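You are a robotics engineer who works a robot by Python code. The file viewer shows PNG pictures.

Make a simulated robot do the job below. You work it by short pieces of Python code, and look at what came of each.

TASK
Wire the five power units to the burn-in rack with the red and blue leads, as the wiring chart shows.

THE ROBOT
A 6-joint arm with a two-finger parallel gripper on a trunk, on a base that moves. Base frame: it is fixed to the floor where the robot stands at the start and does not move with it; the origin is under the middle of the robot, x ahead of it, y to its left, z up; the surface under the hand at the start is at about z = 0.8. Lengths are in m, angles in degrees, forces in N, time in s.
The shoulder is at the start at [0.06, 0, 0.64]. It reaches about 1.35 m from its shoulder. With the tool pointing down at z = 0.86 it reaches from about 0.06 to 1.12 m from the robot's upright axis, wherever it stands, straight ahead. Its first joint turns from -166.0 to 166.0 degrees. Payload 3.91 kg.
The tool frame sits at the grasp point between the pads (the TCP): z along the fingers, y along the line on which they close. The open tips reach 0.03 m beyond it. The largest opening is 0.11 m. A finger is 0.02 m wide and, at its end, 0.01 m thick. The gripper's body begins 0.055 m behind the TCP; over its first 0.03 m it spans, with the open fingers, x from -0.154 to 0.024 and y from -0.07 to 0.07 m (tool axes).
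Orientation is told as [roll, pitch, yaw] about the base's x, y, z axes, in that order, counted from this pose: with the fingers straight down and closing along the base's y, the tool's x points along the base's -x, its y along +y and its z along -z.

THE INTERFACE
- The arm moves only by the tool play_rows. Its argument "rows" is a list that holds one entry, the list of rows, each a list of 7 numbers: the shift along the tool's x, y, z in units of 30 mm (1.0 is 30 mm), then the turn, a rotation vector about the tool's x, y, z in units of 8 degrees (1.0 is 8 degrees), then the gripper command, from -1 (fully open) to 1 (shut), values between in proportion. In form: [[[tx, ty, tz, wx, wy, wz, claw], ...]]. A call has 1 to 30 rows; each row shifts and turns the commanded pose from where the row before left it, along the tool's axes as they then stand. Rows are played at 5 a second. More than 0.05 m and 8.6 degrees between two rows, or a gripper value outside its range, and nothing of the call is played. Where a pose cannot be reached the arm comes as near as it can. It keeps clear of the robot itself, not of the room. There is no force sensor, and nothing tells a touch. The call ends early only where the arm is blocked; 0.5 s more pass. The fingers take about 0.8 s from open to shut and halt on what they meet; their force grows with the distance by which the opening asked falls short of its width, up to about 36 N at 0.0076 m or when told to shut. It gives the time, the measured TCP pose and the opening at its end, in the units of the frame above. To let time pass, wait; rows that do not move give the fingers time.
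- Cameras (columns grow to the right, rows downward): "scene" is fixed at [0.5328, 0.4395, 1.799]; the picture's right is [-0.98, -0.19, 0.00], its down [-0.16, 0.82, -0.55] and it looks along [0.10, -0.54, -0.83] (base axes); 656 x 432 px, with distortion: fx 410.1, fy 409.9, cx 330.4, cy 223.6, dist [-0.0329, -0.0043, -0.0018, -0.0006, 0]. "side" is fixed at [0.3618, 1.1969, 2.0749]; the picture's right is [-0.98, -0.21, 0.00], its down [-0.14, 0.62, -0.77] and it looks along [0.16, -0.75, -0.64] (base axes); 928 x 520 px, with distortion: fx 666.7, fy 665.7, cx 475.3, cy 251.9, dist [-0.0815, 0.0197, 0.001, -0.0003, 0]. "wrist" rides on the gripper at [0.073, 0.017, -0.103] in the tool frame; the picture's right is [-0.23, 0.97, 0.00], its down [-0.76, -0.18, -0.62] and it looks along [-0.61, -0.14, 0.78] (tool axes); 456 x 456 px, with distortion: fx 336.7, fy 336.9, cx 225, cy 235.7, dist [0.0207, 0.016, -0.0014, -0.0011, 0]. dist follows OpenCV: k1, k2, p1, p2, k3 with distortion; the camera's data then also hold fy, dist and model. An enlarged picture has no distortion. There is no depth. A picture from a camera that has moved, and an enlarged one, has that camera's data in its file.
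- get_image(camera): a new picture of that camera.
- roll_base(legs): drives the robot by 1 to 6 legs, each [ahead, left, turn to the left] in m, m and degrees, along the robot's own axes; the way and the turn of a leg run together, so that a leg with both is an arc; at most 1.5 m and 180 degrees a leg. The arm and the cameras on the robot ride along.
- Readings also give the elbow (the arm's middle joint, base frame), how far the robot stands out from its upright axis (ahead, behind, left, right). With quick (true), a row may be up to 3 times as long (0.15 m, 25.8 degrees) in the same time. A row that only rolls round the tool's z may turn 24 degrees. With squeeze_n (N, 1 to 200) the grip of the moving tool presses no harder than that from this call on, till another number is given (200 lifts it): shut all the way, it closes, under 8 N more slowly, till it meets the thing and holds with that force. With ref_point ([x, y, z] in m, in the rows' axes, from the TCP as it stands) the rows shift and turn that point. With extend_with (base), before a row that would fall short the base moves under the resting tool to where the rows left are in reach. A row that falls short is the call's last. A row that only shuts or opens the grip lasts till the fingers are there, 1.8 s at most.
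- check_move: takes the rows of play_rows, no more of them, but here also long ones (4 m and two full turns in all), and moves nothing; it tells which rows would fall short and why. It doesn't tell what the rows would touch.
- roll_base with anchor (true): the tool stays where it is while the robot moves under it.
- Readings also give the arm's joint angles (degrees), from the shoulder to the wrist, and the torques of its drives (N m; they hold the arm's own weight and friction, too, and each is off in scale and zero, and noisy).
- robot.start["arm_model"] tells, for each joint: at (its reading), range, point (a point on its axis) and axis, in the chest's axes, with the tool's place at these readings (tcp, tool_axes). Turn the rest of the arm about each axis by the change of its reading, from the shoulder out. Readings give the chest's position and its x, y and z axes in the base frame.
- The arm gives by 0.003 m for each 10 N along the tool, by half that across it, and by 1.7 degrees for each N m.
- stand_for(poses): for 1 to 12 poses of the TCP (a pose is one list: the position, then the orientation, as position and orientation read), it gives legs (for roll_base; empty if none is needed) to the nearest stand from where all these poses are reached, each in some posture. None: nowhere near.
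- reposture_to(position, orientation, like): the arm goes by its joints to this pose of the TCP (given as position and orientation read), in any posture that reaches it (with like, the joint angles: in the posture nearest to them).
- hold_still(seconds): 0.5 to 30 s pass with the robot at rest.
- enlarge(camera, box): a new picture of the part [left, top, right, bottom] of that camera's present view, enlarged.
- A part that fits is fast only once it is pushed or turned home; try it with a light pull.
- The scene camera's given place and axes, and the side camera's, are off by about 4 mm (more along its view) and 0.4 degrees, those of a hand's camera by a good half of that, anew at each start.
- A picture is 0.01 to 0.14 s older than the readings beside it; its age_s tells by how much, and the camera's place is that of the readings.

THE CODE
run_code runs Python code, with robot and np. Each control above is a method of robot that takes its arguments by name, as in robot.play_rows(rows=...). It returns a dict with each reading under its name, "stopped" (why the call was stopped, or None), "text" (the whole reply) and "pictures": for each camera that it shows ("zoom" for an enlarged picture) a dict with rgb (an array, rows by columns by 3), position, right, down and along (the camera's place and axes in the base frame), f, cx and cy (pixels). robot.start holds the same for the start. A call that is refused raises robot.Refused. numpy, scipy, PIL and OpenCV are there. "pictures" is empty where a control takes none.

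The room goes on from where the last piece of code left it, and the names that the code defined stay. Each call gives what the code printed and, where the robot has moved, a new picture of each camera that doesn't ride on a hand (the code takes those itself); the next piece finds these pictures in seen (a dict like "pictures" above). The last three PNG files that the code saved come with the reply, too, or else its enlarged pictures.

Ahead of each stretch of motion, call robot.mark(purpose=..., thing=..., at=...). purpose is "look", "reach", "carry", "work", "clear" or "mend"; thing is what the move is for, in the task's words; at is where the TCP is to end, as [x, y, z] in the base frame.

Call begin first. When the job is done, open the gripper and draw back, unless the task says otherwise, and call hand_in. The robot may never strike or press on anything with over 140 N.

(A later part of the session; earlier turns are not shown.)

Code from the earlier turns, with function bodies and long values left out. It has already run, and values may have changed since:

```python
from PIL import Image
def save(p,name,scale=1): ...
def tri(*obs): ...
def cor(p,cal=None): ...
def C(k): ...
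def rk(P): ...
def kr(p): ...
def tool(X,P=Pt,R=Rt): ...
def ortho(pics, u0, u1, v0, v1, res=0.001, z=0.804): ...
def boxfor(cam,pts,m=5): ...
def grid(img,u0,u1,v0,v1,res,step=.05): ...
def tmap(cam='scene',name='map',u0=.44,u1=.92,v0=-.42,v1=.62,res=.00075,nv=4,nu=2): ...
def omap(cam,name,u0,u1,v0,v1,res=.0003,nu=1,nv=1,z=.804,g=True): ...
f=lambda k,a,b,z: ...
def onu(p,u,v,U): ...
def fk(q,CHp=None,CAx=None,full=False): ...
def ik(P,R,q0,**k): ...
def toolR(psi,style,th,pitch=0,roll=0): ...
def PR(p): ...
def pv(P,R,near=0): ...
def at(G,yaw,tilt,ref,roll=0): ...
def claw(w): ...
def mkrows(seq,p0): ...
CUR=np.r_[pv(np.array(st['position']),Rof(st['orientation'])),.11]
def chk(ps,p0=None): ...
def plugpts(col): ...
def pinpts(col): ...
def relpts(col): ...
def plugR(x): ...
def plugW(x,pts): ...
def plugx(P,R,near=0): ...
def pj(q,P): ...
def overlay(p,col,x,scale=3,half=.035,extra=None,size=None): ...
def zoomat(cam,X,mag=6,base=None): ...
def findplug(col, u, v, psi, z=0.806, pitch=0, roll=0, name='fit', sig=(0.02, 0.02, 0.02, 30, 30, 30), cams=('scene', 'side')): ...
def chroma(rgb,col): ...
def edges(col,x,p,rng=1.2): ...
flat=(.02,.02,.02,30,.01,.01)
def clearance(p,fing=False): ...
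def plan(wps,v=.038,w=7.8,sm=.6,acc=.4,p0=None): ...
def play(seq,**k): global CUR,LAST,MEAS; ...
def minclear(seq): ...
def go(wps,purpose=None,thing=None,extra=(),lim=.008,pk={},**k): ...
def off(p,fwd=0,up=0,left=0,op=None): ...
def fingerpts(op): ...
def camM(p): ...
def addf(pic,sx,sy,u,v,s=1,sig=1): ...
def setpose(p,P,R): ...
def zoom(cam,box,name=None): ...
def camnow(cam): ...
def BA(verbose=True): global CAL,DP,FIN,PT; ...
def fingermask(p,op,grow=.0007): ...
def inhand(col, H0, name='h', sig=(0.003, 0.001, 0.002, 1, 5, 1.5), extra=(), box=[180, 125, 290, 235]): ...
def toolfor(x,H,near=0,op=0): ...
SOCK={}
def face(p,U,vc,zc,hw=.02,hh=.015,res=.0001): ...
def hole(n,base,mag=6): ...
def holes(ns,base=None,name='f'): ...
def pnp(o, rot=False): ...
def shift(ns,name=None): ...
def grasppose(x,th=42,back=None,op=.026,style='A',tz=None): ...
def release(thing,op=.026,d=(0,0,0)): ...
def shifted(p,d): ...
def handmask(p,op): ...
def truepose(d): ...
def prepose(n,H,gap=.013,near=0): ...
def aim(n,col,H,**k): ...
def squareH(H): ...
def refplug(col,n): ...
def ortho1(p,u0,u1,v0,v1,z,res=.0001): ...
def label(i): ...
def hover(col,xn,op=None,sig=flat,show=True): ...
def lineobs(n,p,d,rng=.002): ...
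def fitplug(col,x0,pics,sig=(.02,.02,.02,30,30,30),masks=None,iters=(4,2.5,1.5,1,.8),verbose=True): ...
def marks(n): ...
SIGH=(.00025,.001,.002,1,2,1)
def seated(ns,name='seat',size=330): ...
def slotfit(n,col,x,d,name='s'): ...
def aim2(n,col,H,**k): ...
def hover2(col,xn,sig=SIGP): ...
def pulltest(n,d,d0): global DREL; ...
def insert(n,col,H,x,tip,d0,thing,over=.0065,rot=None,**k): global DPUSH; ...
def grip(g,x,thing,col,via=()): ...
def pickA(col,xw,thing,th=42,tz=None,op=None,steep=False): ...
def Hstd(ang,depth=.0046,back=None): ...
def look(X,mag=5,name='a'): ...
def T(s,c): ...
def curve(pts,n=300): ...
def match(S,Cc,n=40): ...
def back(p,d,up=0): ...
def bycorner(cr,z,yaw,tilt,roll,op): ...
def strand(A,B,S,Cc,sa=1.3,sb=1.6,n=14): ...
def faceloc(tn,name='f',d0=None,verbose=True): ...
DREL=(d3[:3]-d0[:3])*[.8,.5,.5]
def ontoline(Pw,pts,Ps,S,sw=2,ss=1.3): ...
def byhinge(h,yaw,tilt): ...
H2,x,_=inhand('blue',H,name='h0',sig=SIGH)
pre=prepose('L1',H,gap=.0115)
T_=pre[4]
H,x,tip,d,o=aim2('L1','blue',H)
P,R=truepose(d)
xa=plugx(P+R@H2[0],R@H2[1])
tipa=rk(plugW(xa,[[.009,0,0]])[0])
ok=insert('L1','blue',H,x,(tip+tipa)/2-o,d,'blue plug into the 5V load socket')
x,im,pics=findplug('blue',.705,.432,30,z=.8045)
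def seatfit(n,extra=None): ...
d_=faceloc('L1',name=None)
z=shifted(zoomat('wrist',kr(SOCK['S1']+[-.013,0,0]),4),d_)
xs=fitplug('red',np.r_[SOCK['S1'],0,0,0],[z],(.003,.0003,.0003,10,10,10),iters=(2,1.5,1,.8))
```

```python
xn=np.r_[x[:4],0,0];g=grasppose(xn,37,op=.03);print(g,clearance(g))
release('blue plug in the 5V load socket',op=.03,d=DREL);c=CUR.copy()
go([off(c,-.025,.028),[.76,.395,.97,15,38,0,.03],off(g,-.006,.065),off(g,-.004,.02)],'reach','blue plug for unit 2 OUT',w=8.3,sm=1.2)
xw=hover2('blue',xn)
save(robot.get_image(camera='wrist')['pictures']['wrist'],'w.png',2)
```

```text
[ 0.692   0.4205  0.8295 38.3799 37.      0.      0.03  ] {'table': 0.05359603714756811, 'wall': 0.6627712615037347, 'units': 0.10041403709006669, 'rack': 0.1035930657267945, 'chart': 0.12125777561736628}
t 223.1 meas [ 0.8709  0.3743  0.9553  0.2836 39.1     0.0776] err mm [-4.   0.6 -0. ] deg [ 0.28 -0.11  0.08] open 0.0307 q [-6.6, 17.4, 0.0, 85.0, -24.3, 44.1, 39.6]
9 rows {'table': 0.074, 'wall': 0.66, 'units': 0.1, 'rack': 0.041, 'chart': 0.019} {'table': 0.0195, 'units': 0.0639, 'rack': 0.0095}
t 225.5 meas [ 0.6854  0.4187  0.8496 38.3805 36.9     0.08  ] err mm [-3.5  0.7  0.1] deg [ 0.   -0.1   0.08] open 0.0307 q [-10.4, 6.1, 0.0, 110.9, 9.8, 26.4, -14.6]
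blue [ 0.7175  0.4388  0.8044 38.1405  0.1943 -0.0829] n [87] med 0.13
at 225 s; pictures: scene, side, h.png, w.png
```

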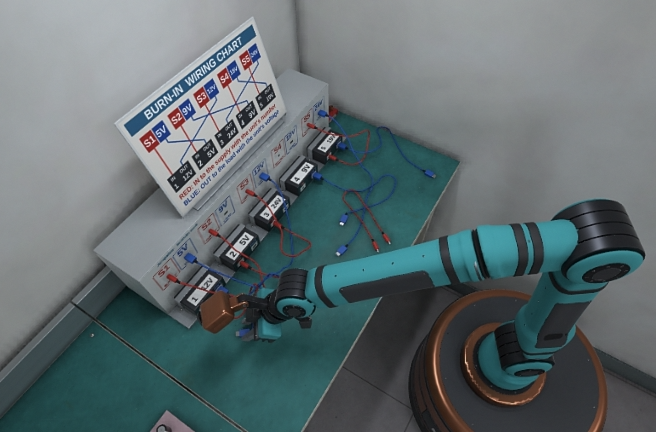

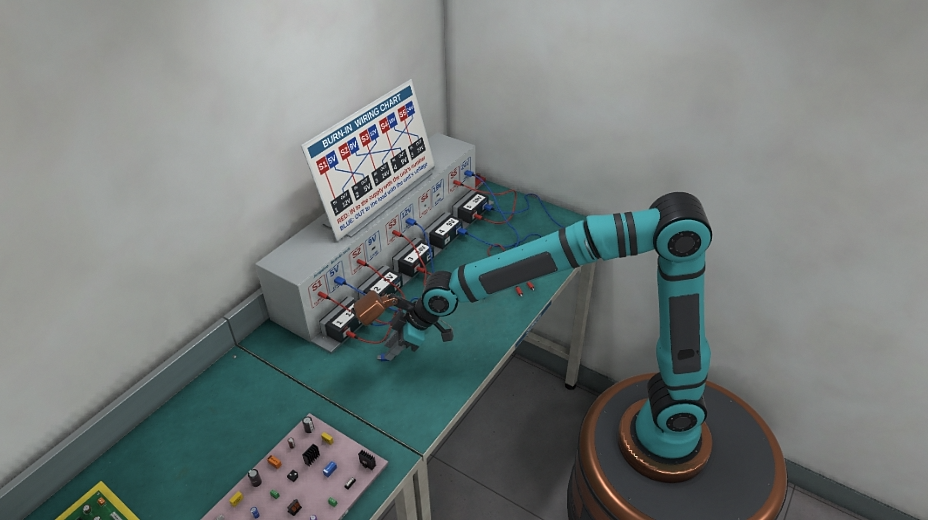

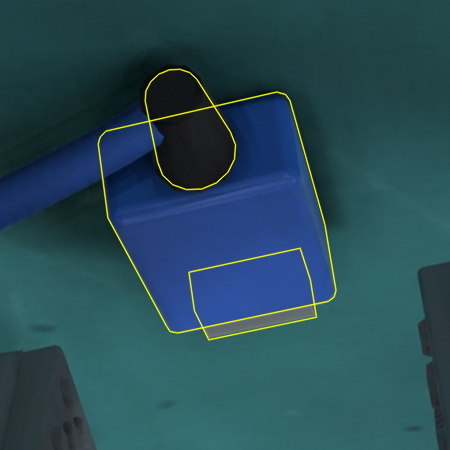

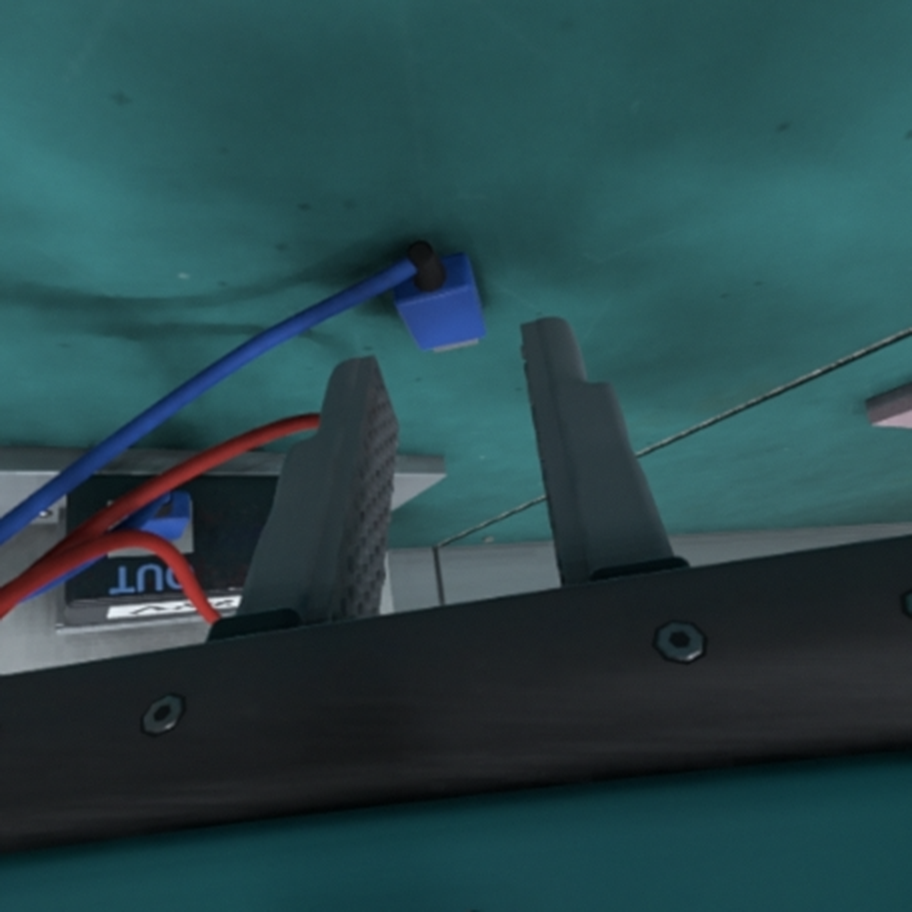

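```python
xw[4]=0
H=pickA('blue',xw,'blue plug for unit 2 OUT',th=37,tz=xw[2]-.0046,op=.028)
H2,x,_=inhand('blue',H,name='h0',sig=SIGH);H=squareH(H2)
A=zoomat('side',kr([.73,.28,.85]),5);B=zoomat('scene',kr([.73,.28,.85]),3.75)
for nm,s,c_ in [('eye',(520,362),(443,410)),('arch',(622,290),(540,345)),('hook',(705,420),(615,452)),('R2 apex',(720,390),(638,405)),('R2 S2',(562,368),(485,410)),('R2 low',(650,438),(560,472)),('B2 bend',(742,318),(655,290))]:
    X,e=tri((cor(A),s[0]/1.3,s[1]/1.3),(cor(B),c_[0]/1.6,c_[1]/1.6));print(nm,rk(X).round(3),e)
look([.76,.20,.86],mag=5,name='k')
```

```text
({'table': 0.054, 'wall': 0.661, 'units': 0.101, 'rack': 0.101, 'chart': 0.119}, {'table': -0.0002, 'units': 0.094, 'rack': 0.169})
t 227.1 meas [ 0.6905  0.4208  0.8303 38.46   37.2    -0.0797] err mm [-4.2 -0.1  0.5] deg [ 0.32  0.2  -0.08] open 0.017 q [-10.3, 7.5, 0.0, 111.6, 11.0, 24.1, -16.2]
blue [ 0.7174  0.439   0.8047 38.5571  1.7992  0.7922] n [56] med 0.14
in tool [-0.0081  0.0002  0.0375] axis [-0.8171  0.0073  0.5764] tilt 35.2
eye [0.733 0.33  0.875] [0.1, 0.1]
arch [0.708 0.293 0.897] [0.9, 0.9]
hook [0.666 0.301 0.854] [1.6, 1.6]
R2 apex [0.675 0.276 0.845] [0.2, 0.2]
R2 S2 [0.72  0.319 0.869] [0.3, 0.3]
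R2 low [0.681 0.319 0.852] [2.3, 2.3]
B2 bend [0.71  0.215 0.818] [0.6, 0.6]
at 227 s; pictures: scene, side, h0.png, k1.png, k2.png
```

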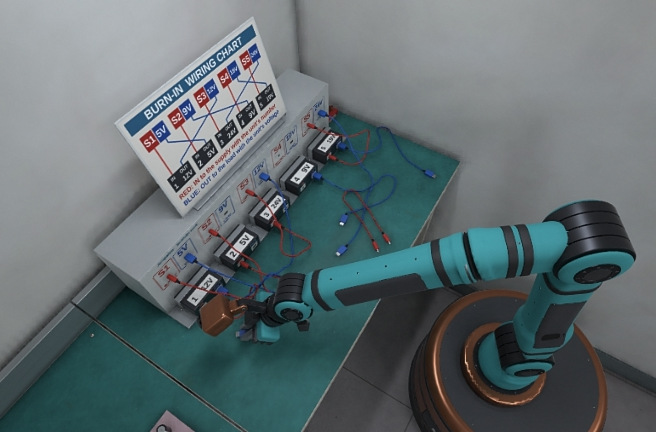

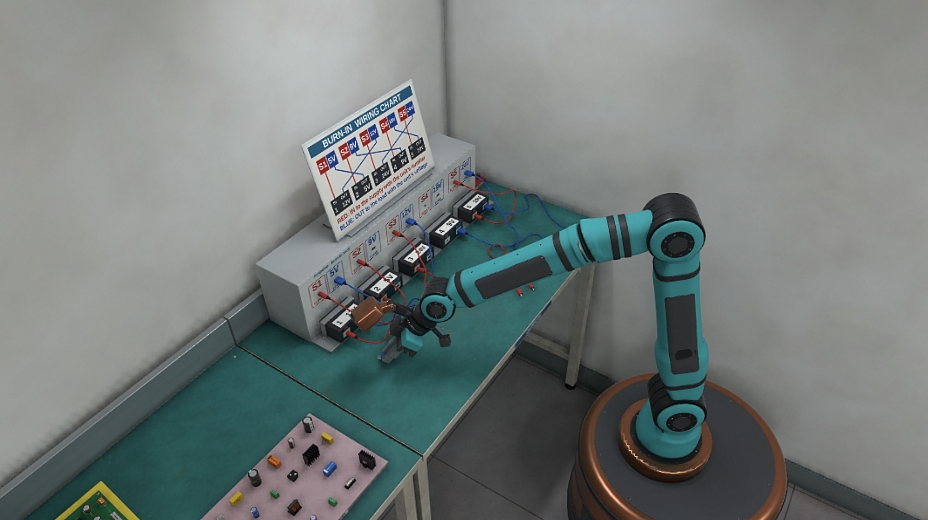

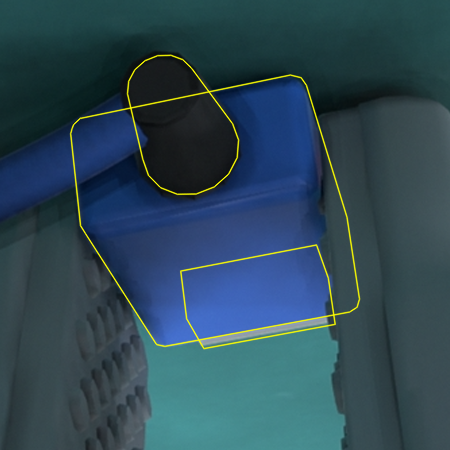

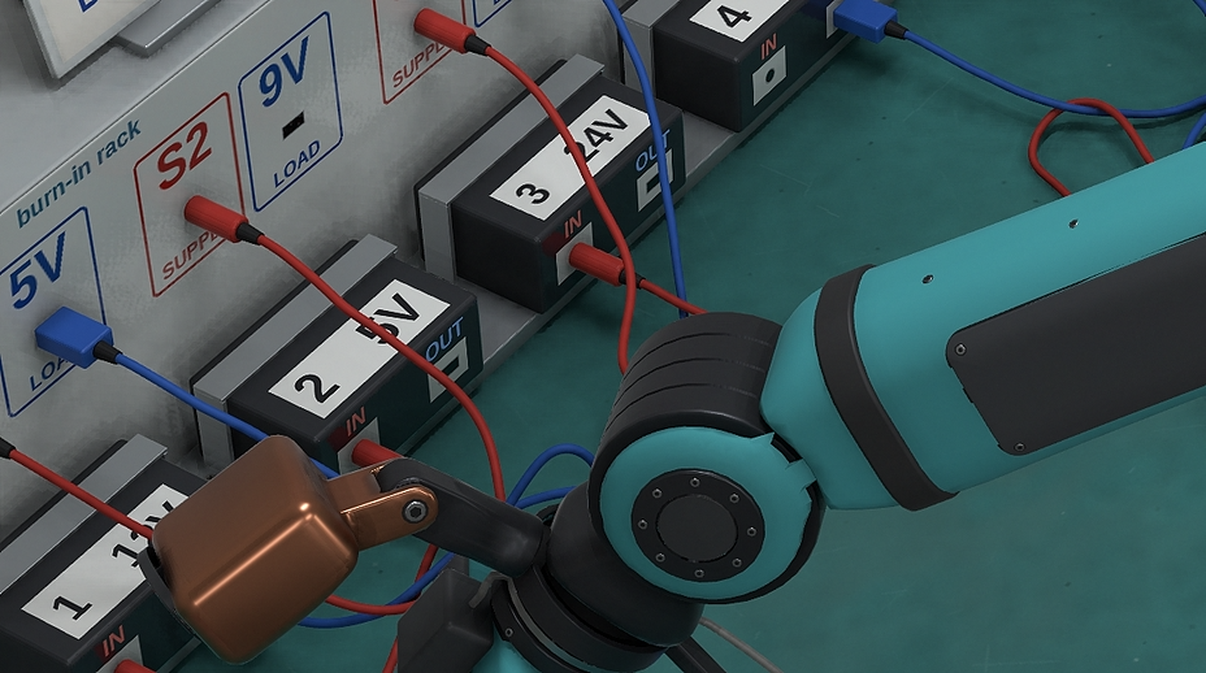

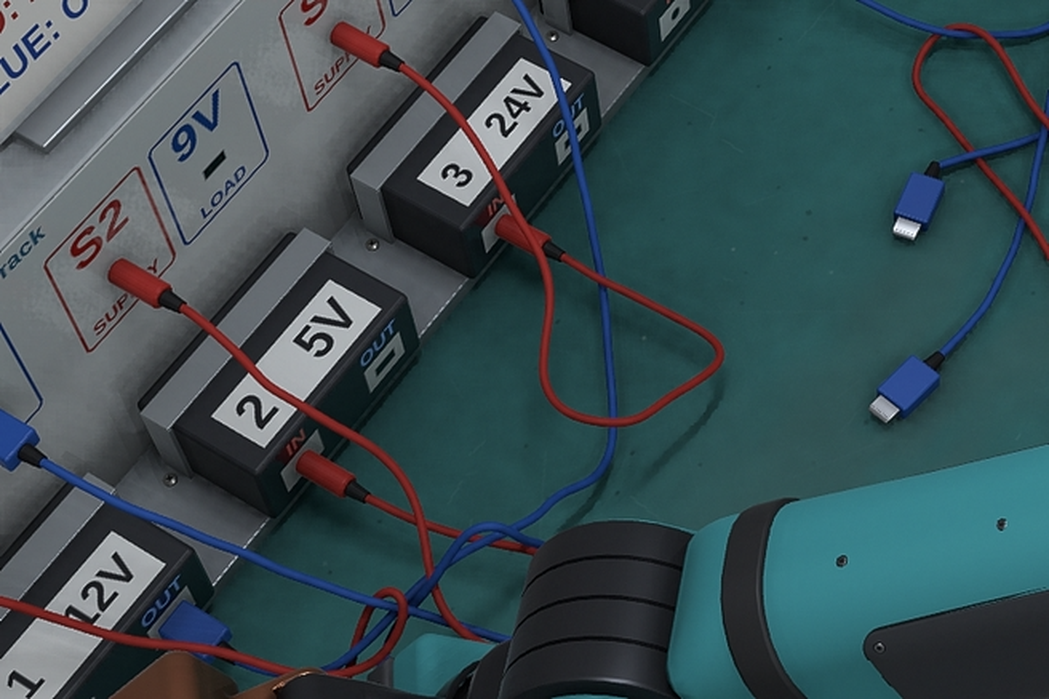

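```python
pre=prepose('O2',H,gap=.0115);T_=pre[4];print(pre,clearance(pre))
go([[.685,.408,.90,32,T_,0,0],[.70,.345,.955,18,T_,0,0],[.74,.265,.948,5,T_,0,0],[.762,.231,.895,0,T_,0,0],off(pre,-.008,.004),pre],'carry','blue lead to unit 2 OUT',v=.022,w=8.3,sm=1.0)
save(robot.get_image(camera='wrist')['pictures']['wrist'],'w.png',2)
look([.76,.29,.85],mag=5,name='k')
```

```text
[ 0.785   0.2266  0.8546  0.     35.2008  0.      0.    ] {'table': 0.08262476699105414, 'wall': 0.5546, 'units': 0.056348832444261365, 'rack': 0.024724498435097497, 'chart': 0.05212998053330383}
18 rows {'table': 0.063, 'wall': 0.555, 'units': 0.056, 'rack': 0.025, 'chart': 0.052} {'table': 0.008, 'units': 0.0135, 'rack': 0.0885}
t 231.1 meas [ 0.783   0.2257  0.8552  0.3778 35.      0.0819] err mm [-2.1 -0.9  0.6] deg [ 0.38 -0.2   0.08] open 0.017 q [2.1, 7.6, 0.0, 108.1, -19.6, 32.0, 31.9]
at 231 s; pictures: scene, side, w.png, k1.png, k2.png
```

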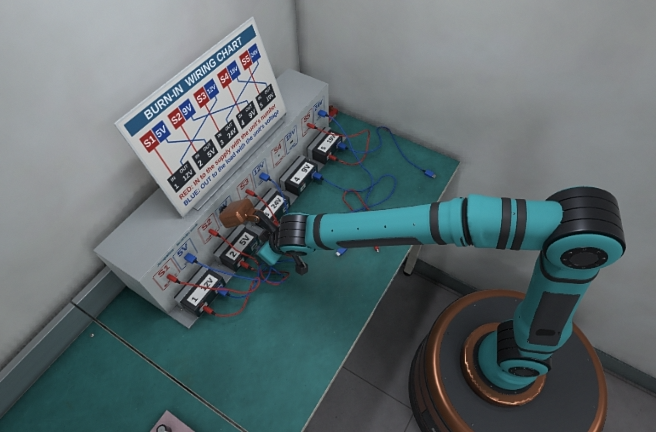

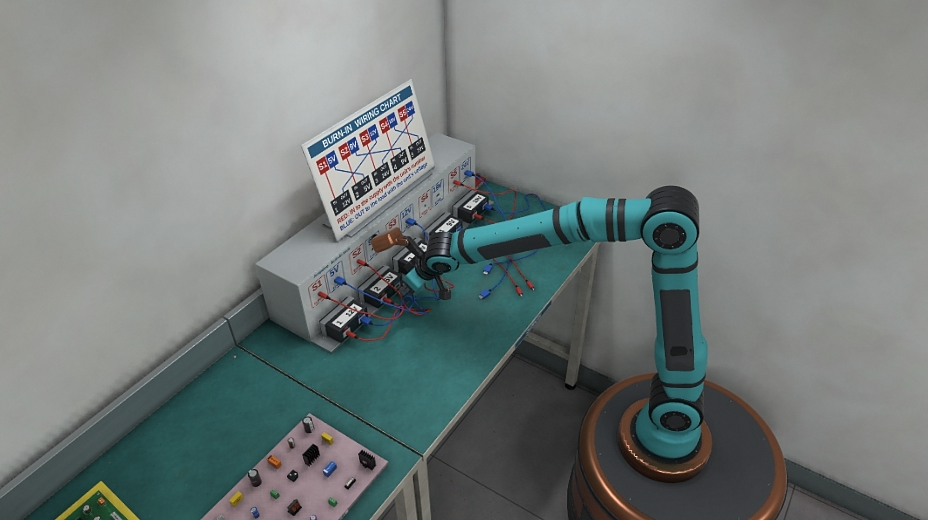

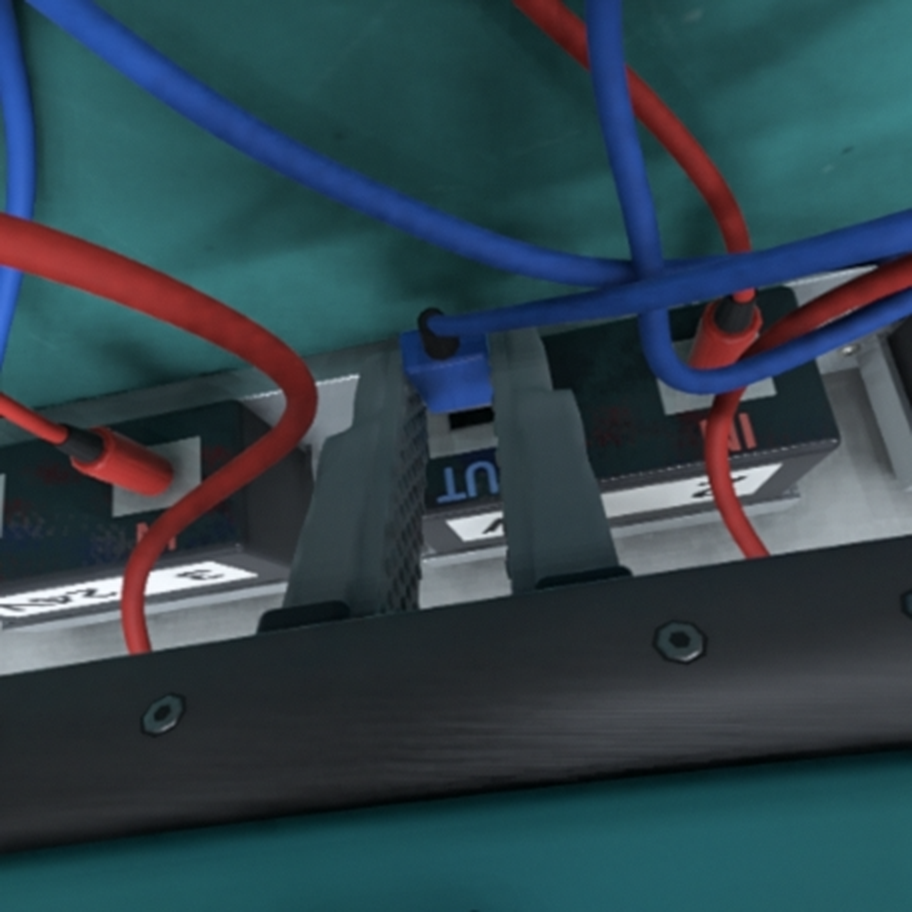

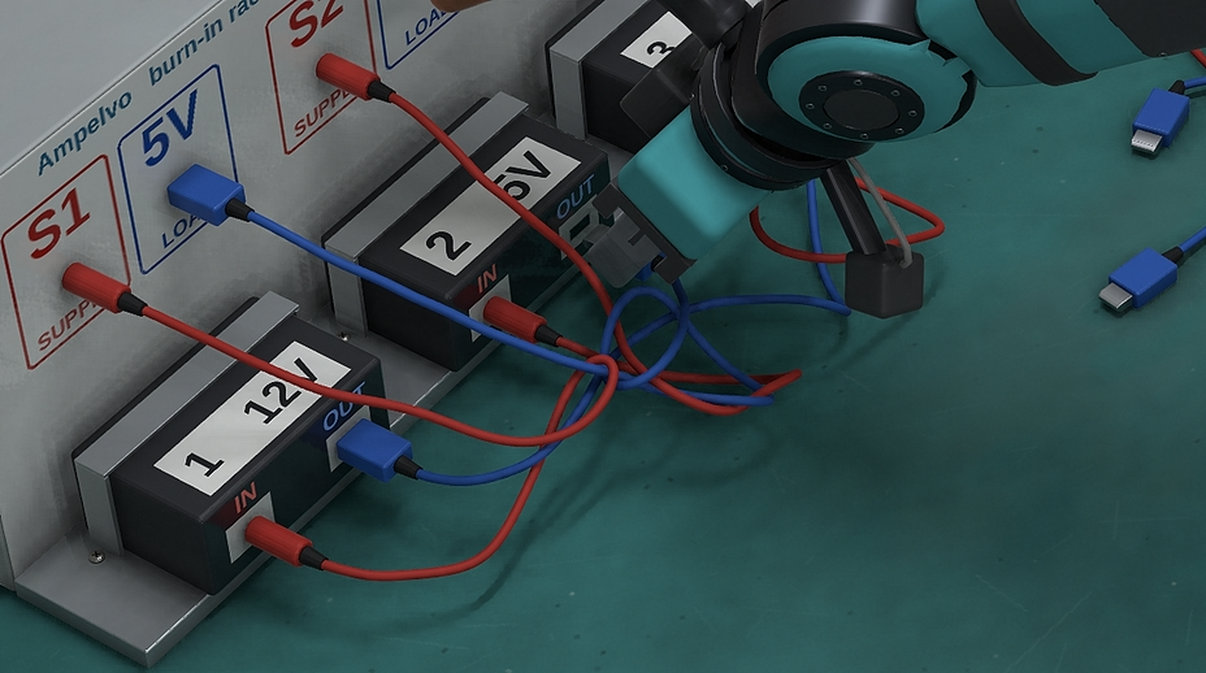

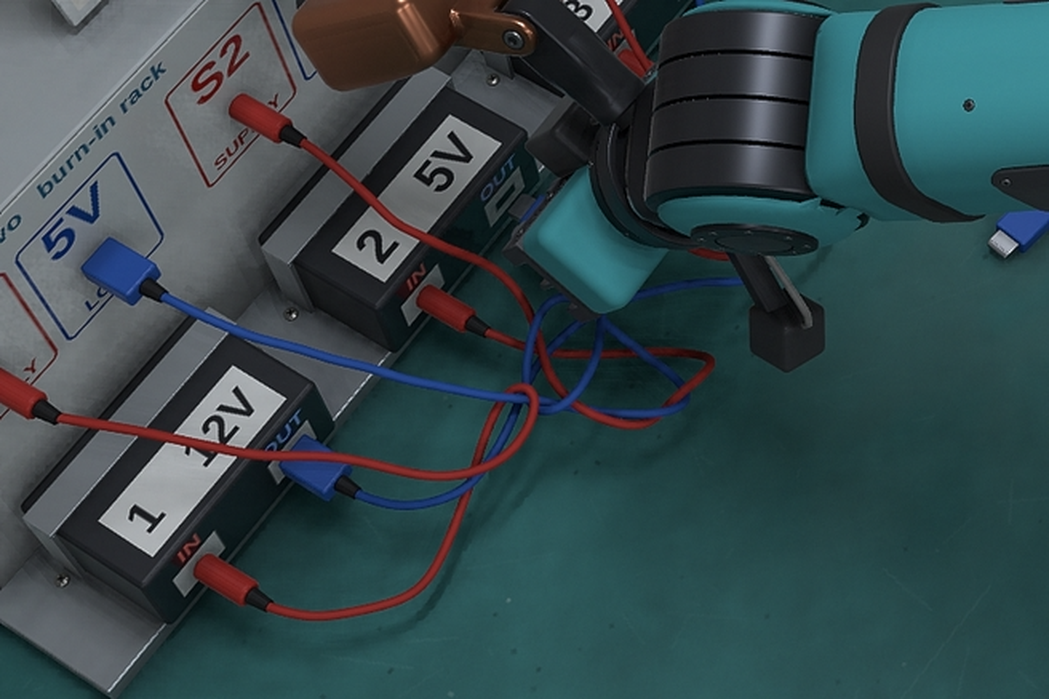

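```python
H,x,tip,d,o=aim2('O2','blue',H)
```

```text
hand shift mm [-3.35 -0.47 -0.96] deg [0.05 0.22 0.46] {'I2': 22, 'O2': 8, 'I3': 32} med 0.08
blue [0.8133 0.2269 0.8286 0.6369 0.0803 0.2333] n [55] med 0.14
in tool [-0.0081  0.0003  0.0375] axis [-0.8179  0.0111  0.5753] tilt 35.1
plug [ 0.8099  0.2266  0.8276  1.0924 -0.1356  0.2824] tip-socket mm [-5.86  0.2  -1.05]
socket off model mm [0.   0.05 0.1 ] score 1172
tip-hole [-5.86  0.15 -1.15]
at 231 s; pictures: f.png, h.png, s.png
```

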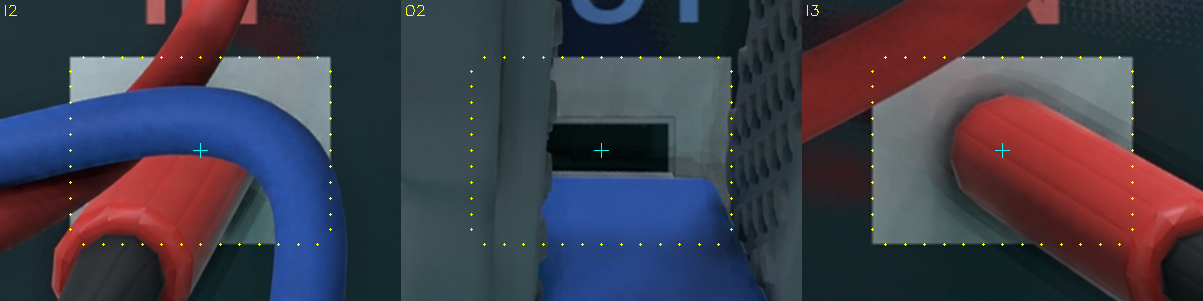

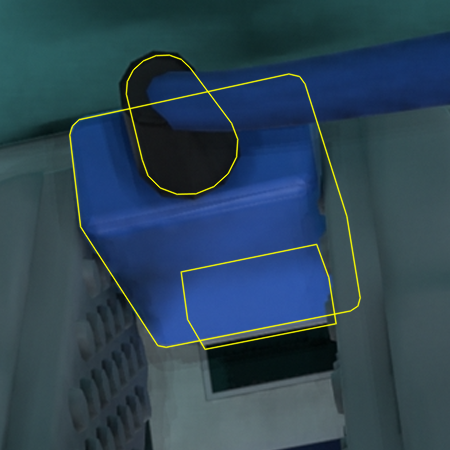

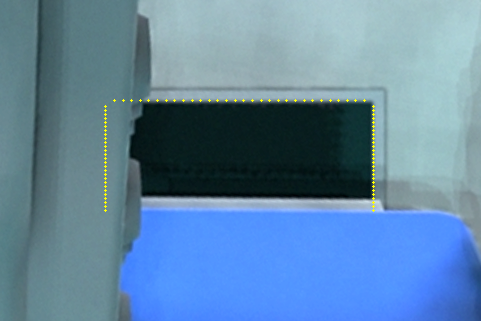

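```python
ok=insert('O2','blue',H,x,tip-o,d,'blue plug into unit 2 OUT');print(ok)
omap('side','m1',.46,.90,-.36,.16,res=.0004,nv=2,nu=2)
look([.66,-.02,.81],mag=4.5,name='k')
```

```text
t 232.5 meas [ 0.7941  0.2262  0.8554  0.2205 34.5     0.    ] err mm [-5.8 -0.3 -0.3] deg [ 0.22 -0.7   0.  ] open 0.017 q [2.5, 8.9, 0.0, 106.2, -18.8, 33.0, 31.0]
lag 2.4 torque -2.66 before -0.93
t 233.2 meas [ 0.7975  0.2263  0.8561  0.0084 34.1002 -0.1656] err mm [-8.9 -0.2  0.4] deg [ 0.01 -1.1  -0.17] open 0.017 q [2.6, 9.2, 0.0, 105.8, -18.3, 33.5, 30.4]
torque -4.66
hand shift mm [-10.07   0.18  -0.48] deg [-0.06  0.92  0.2 ] {'I2': 28, 'O2': 4, 'I3': 25} med 0.1
blue [0.8347 0.2268 0.8299 0.8349 0.1837 0.5409] n [55] med 0.11
in tool [-0.0082  0.0003  0.0374] axis [-0.8189  0.0146  0.5738] tilt 35.0
plug [ 0.8246  0.2271  0.8289  1.0364 -0.7365  0.4996] tip-socket mm [8.77 0.62 0.23]
gap at push 0.2
t 233.9 meas [ 0.7971  0.2263  0.8556  0.1633 34.9    -0.082 ] err mm [-1.2 -0.5 -0.4] deg [ 0.16 -0.3  -0.08] open 0.017 q [2.4, 8.9, 0.0, 106.4, -19.5, 32.5, 31.6]
torque -1.16
hand shift mm [-1.91 -0.04 -1.14] deg [-0.13  0.17  0.16] {'I2': 28, 'O2': 5, 'I3': 25} med 0.1
hand moved 0.0, held back by 1.4
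True
at 234 s; pictures: scene, side, m1.png, k1.png, k2.png
```

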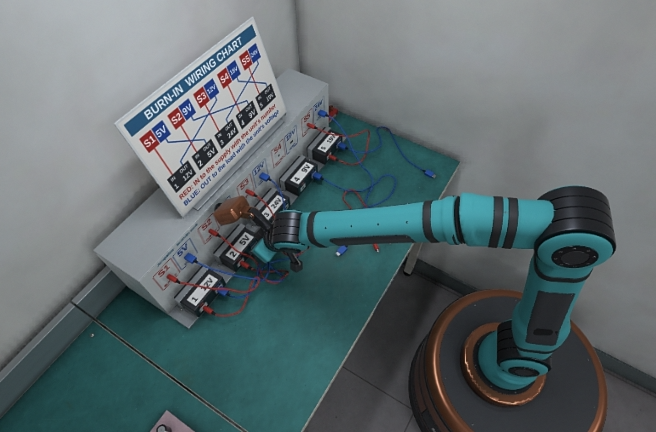

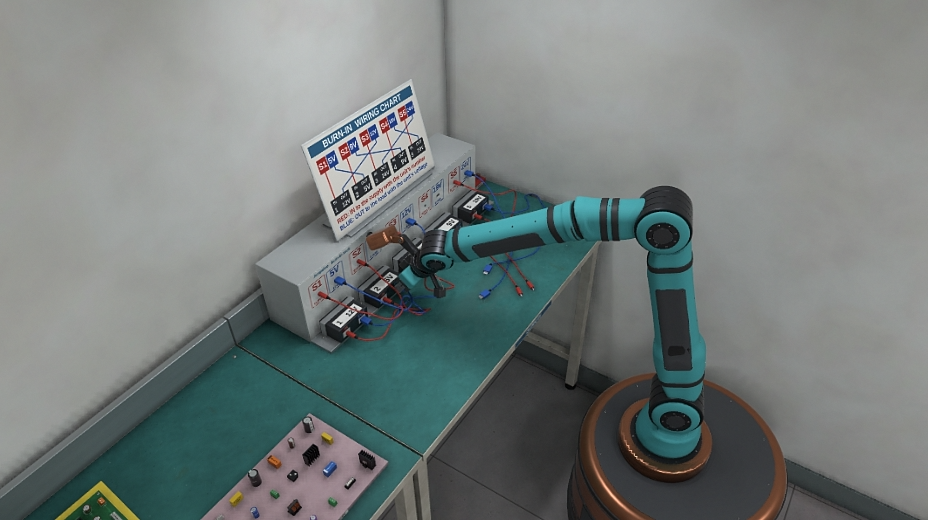

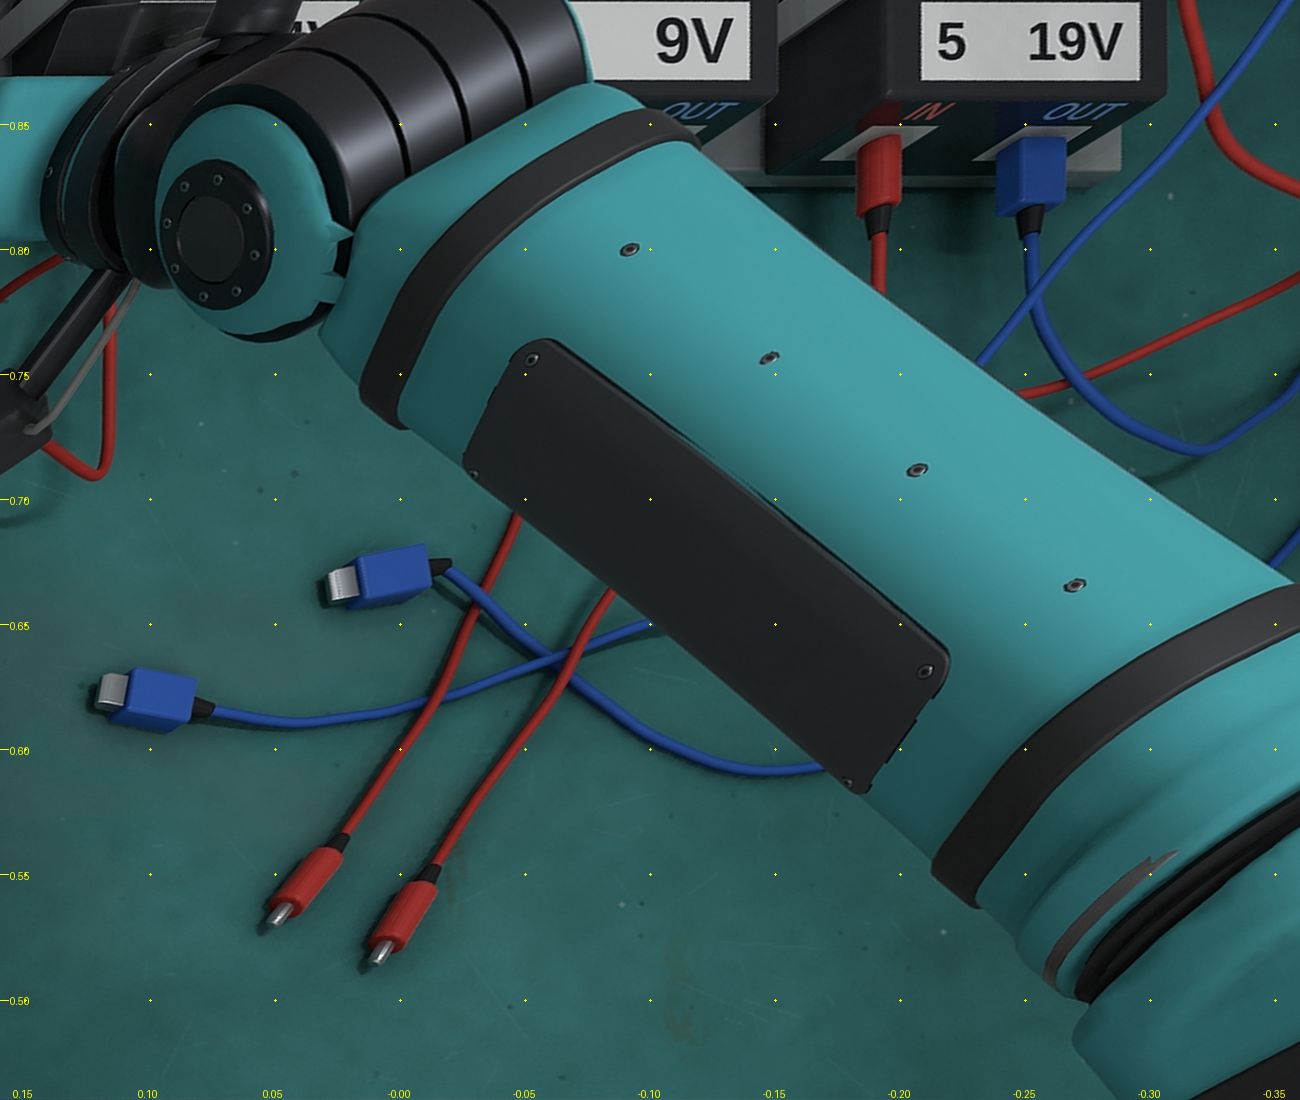

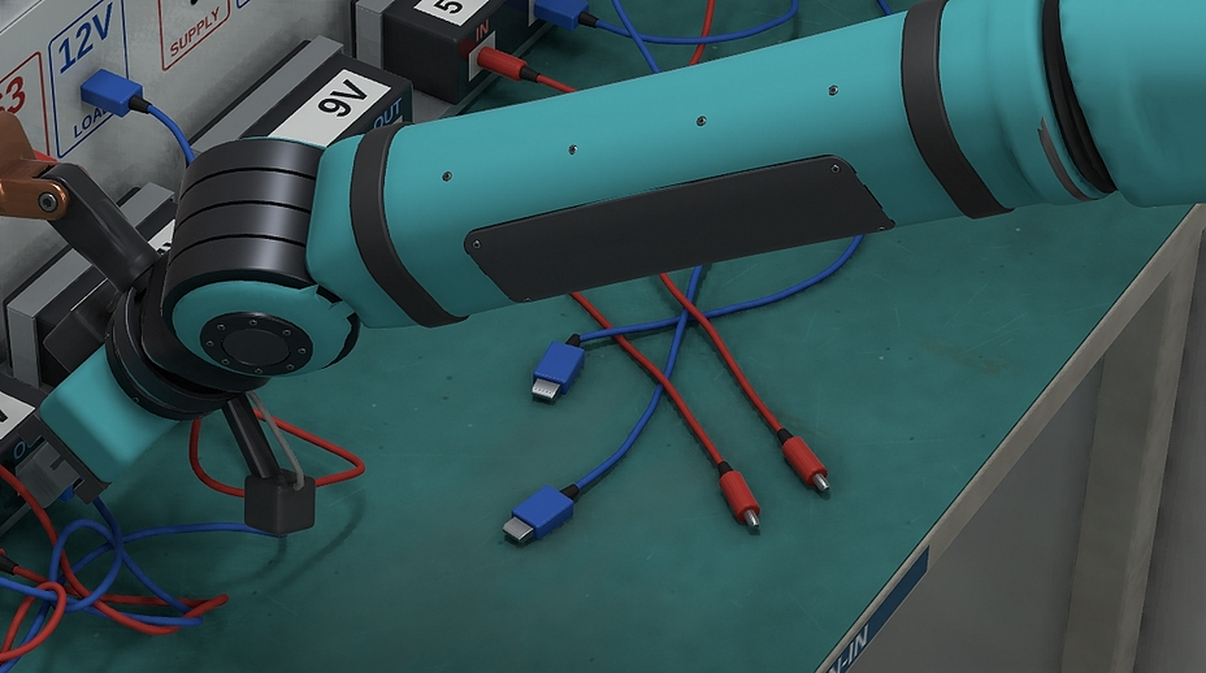

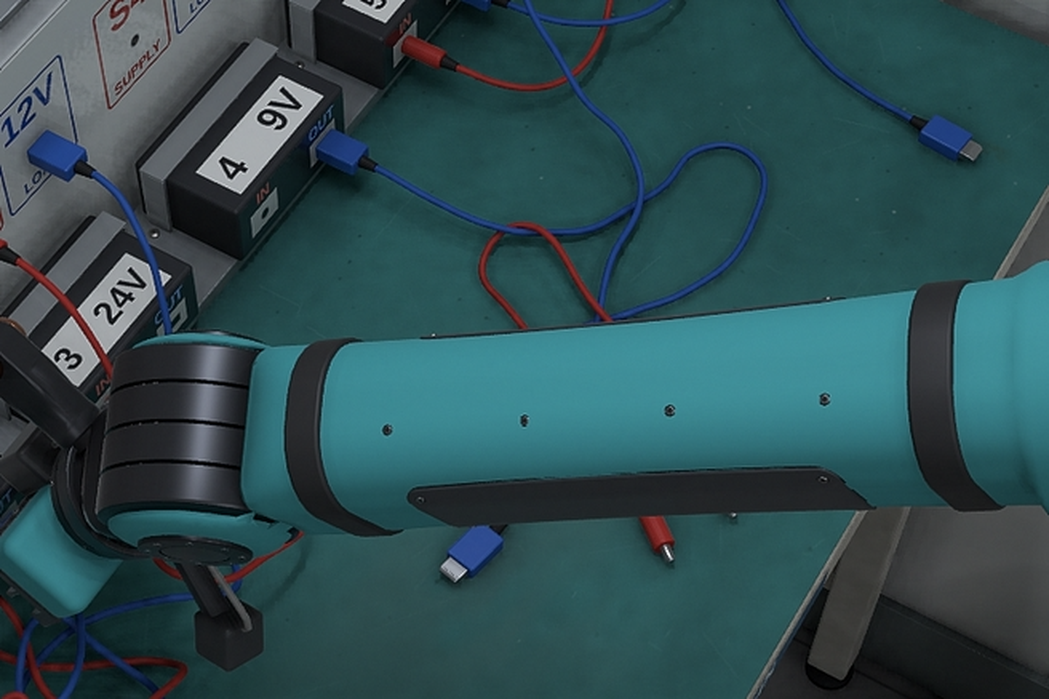

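```python
a=zoomat('side',kr([.645,-.055,.81]),6);Image.fromarray(a['rgb']).crop((330,160,630,360)).resize((1200,800),Image.LANCZOS).save('k1.png')
b=zoomat('scene',kr([.68,-.11,.81]),6);save(b,'k2.png',2)
```

```text
at 234 s; pictures: k1.png, k2.png
```

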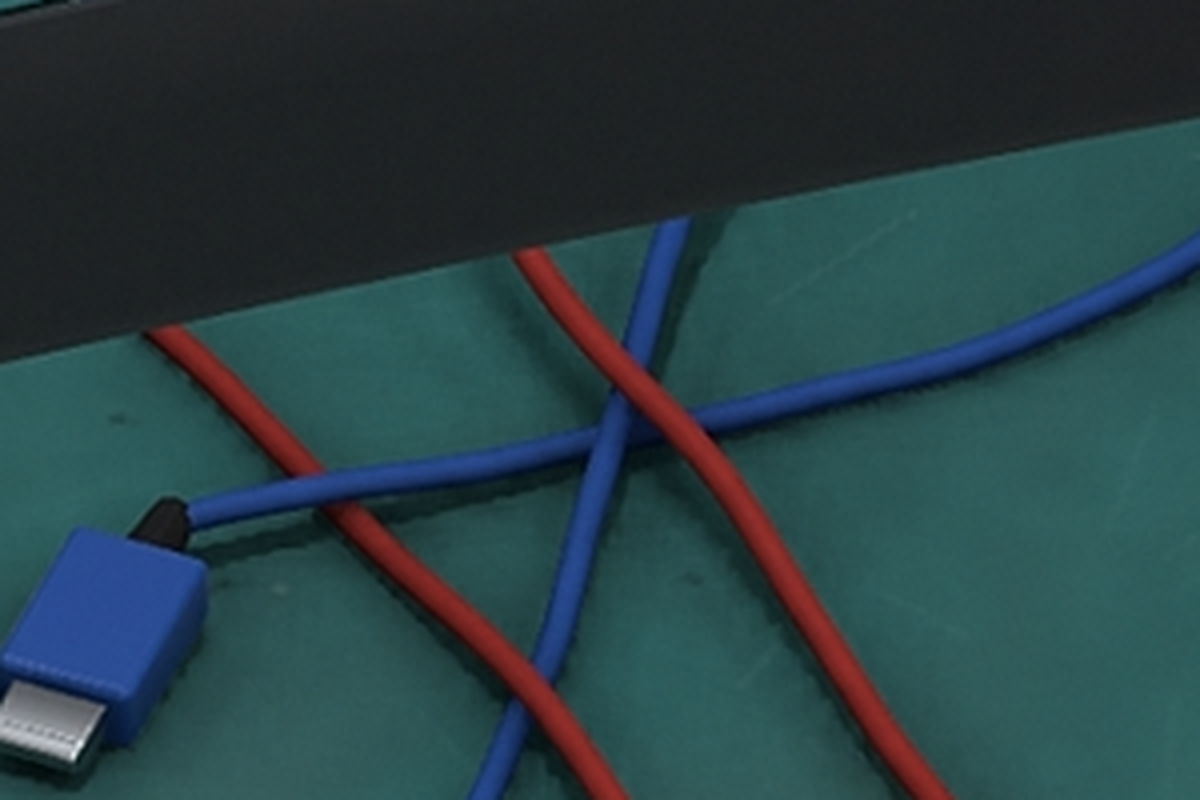

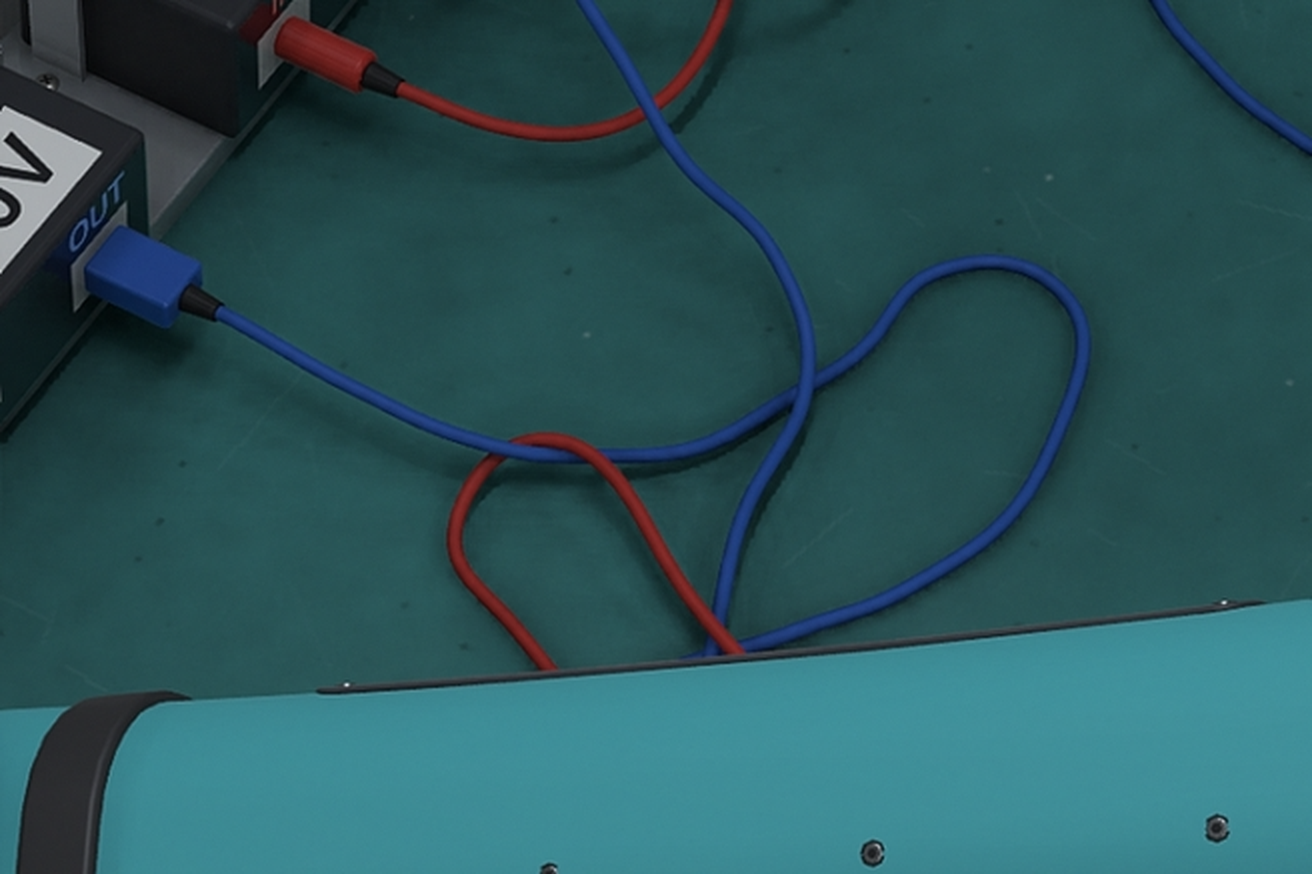

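```python
x,im,pics=findplug('blue',.668,.004,102,z=.8045,cams=('side',),sig=flat)
xn=np.r_[x[:4],0,0];g=grasppose(xn,42,op=.03);print(g,clearance(g))
release('blue plug in unit 2 OUT',op=.028,d=DREL);c=CUR.copy()
go([off(c,-.012,.04),[.755,.19,.955,18,37,0,.03],[.69,.05,.94,70,41,0,.03],off(g,-.008,.06),off(g,-.005,.02)],'reach','free blue plug of unit 4',w=8.3,sm=1.2)
xw=hover2('blue',xn)
save(robot.get_image(camera='wrist')['pictures']['wrist'],'w.png',2)
seated(['L1','S2','O2','I2'])
```

```text
blue [  0.6632   0.0242   0.8103 100.5976  -0.0002  -0.    ] n [85] med 0.23
[  0.6688  -0.0057   0.8285 100.5976  42.       0.       0.03  ] {'table': 0.04155854454493879, 'wall': 0.1760053369387691, 'units': 0.07744496981020799, 'rack': 0.14046258606911188, 'chart': 0.14245144236834223}
t 234.8 meas [ 0.7967  0.228   0.8559  0.2205 35.      0.    ] err mm [-2.7  1.   0. ] deg [ 0.22 -0.2   0.  ] open 0.0275 q [2.3, 8.9, 0.0, 106.3, -19.6, 32.5, 31.7]
15 rows {'table': 0.062, 'wall': 0.171, 'units': 0.071, 'rack': 0.021, 'chart': 0.047} {'table': 0.0195, 'units': 0.0037, 'rack': 0.0787}
t 238.5 meas [  0.6668  -0.0127   0.8488 100.9205  42.1      0.    ] err mm [-2.9 -2.   0.3] deg [0.32 0.1  0.  ] open 0.0299 q [35.5, 10.1, 0.0, 107.5, 37.4, 84.9, -126.9]
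blue [ 0.6673  0.0245  0.8032 99.8617 -3.8656  0.466 ] n [73] med 0.18
at 239 s; pictures: scene, side, h.png, w.png, seat.png
```

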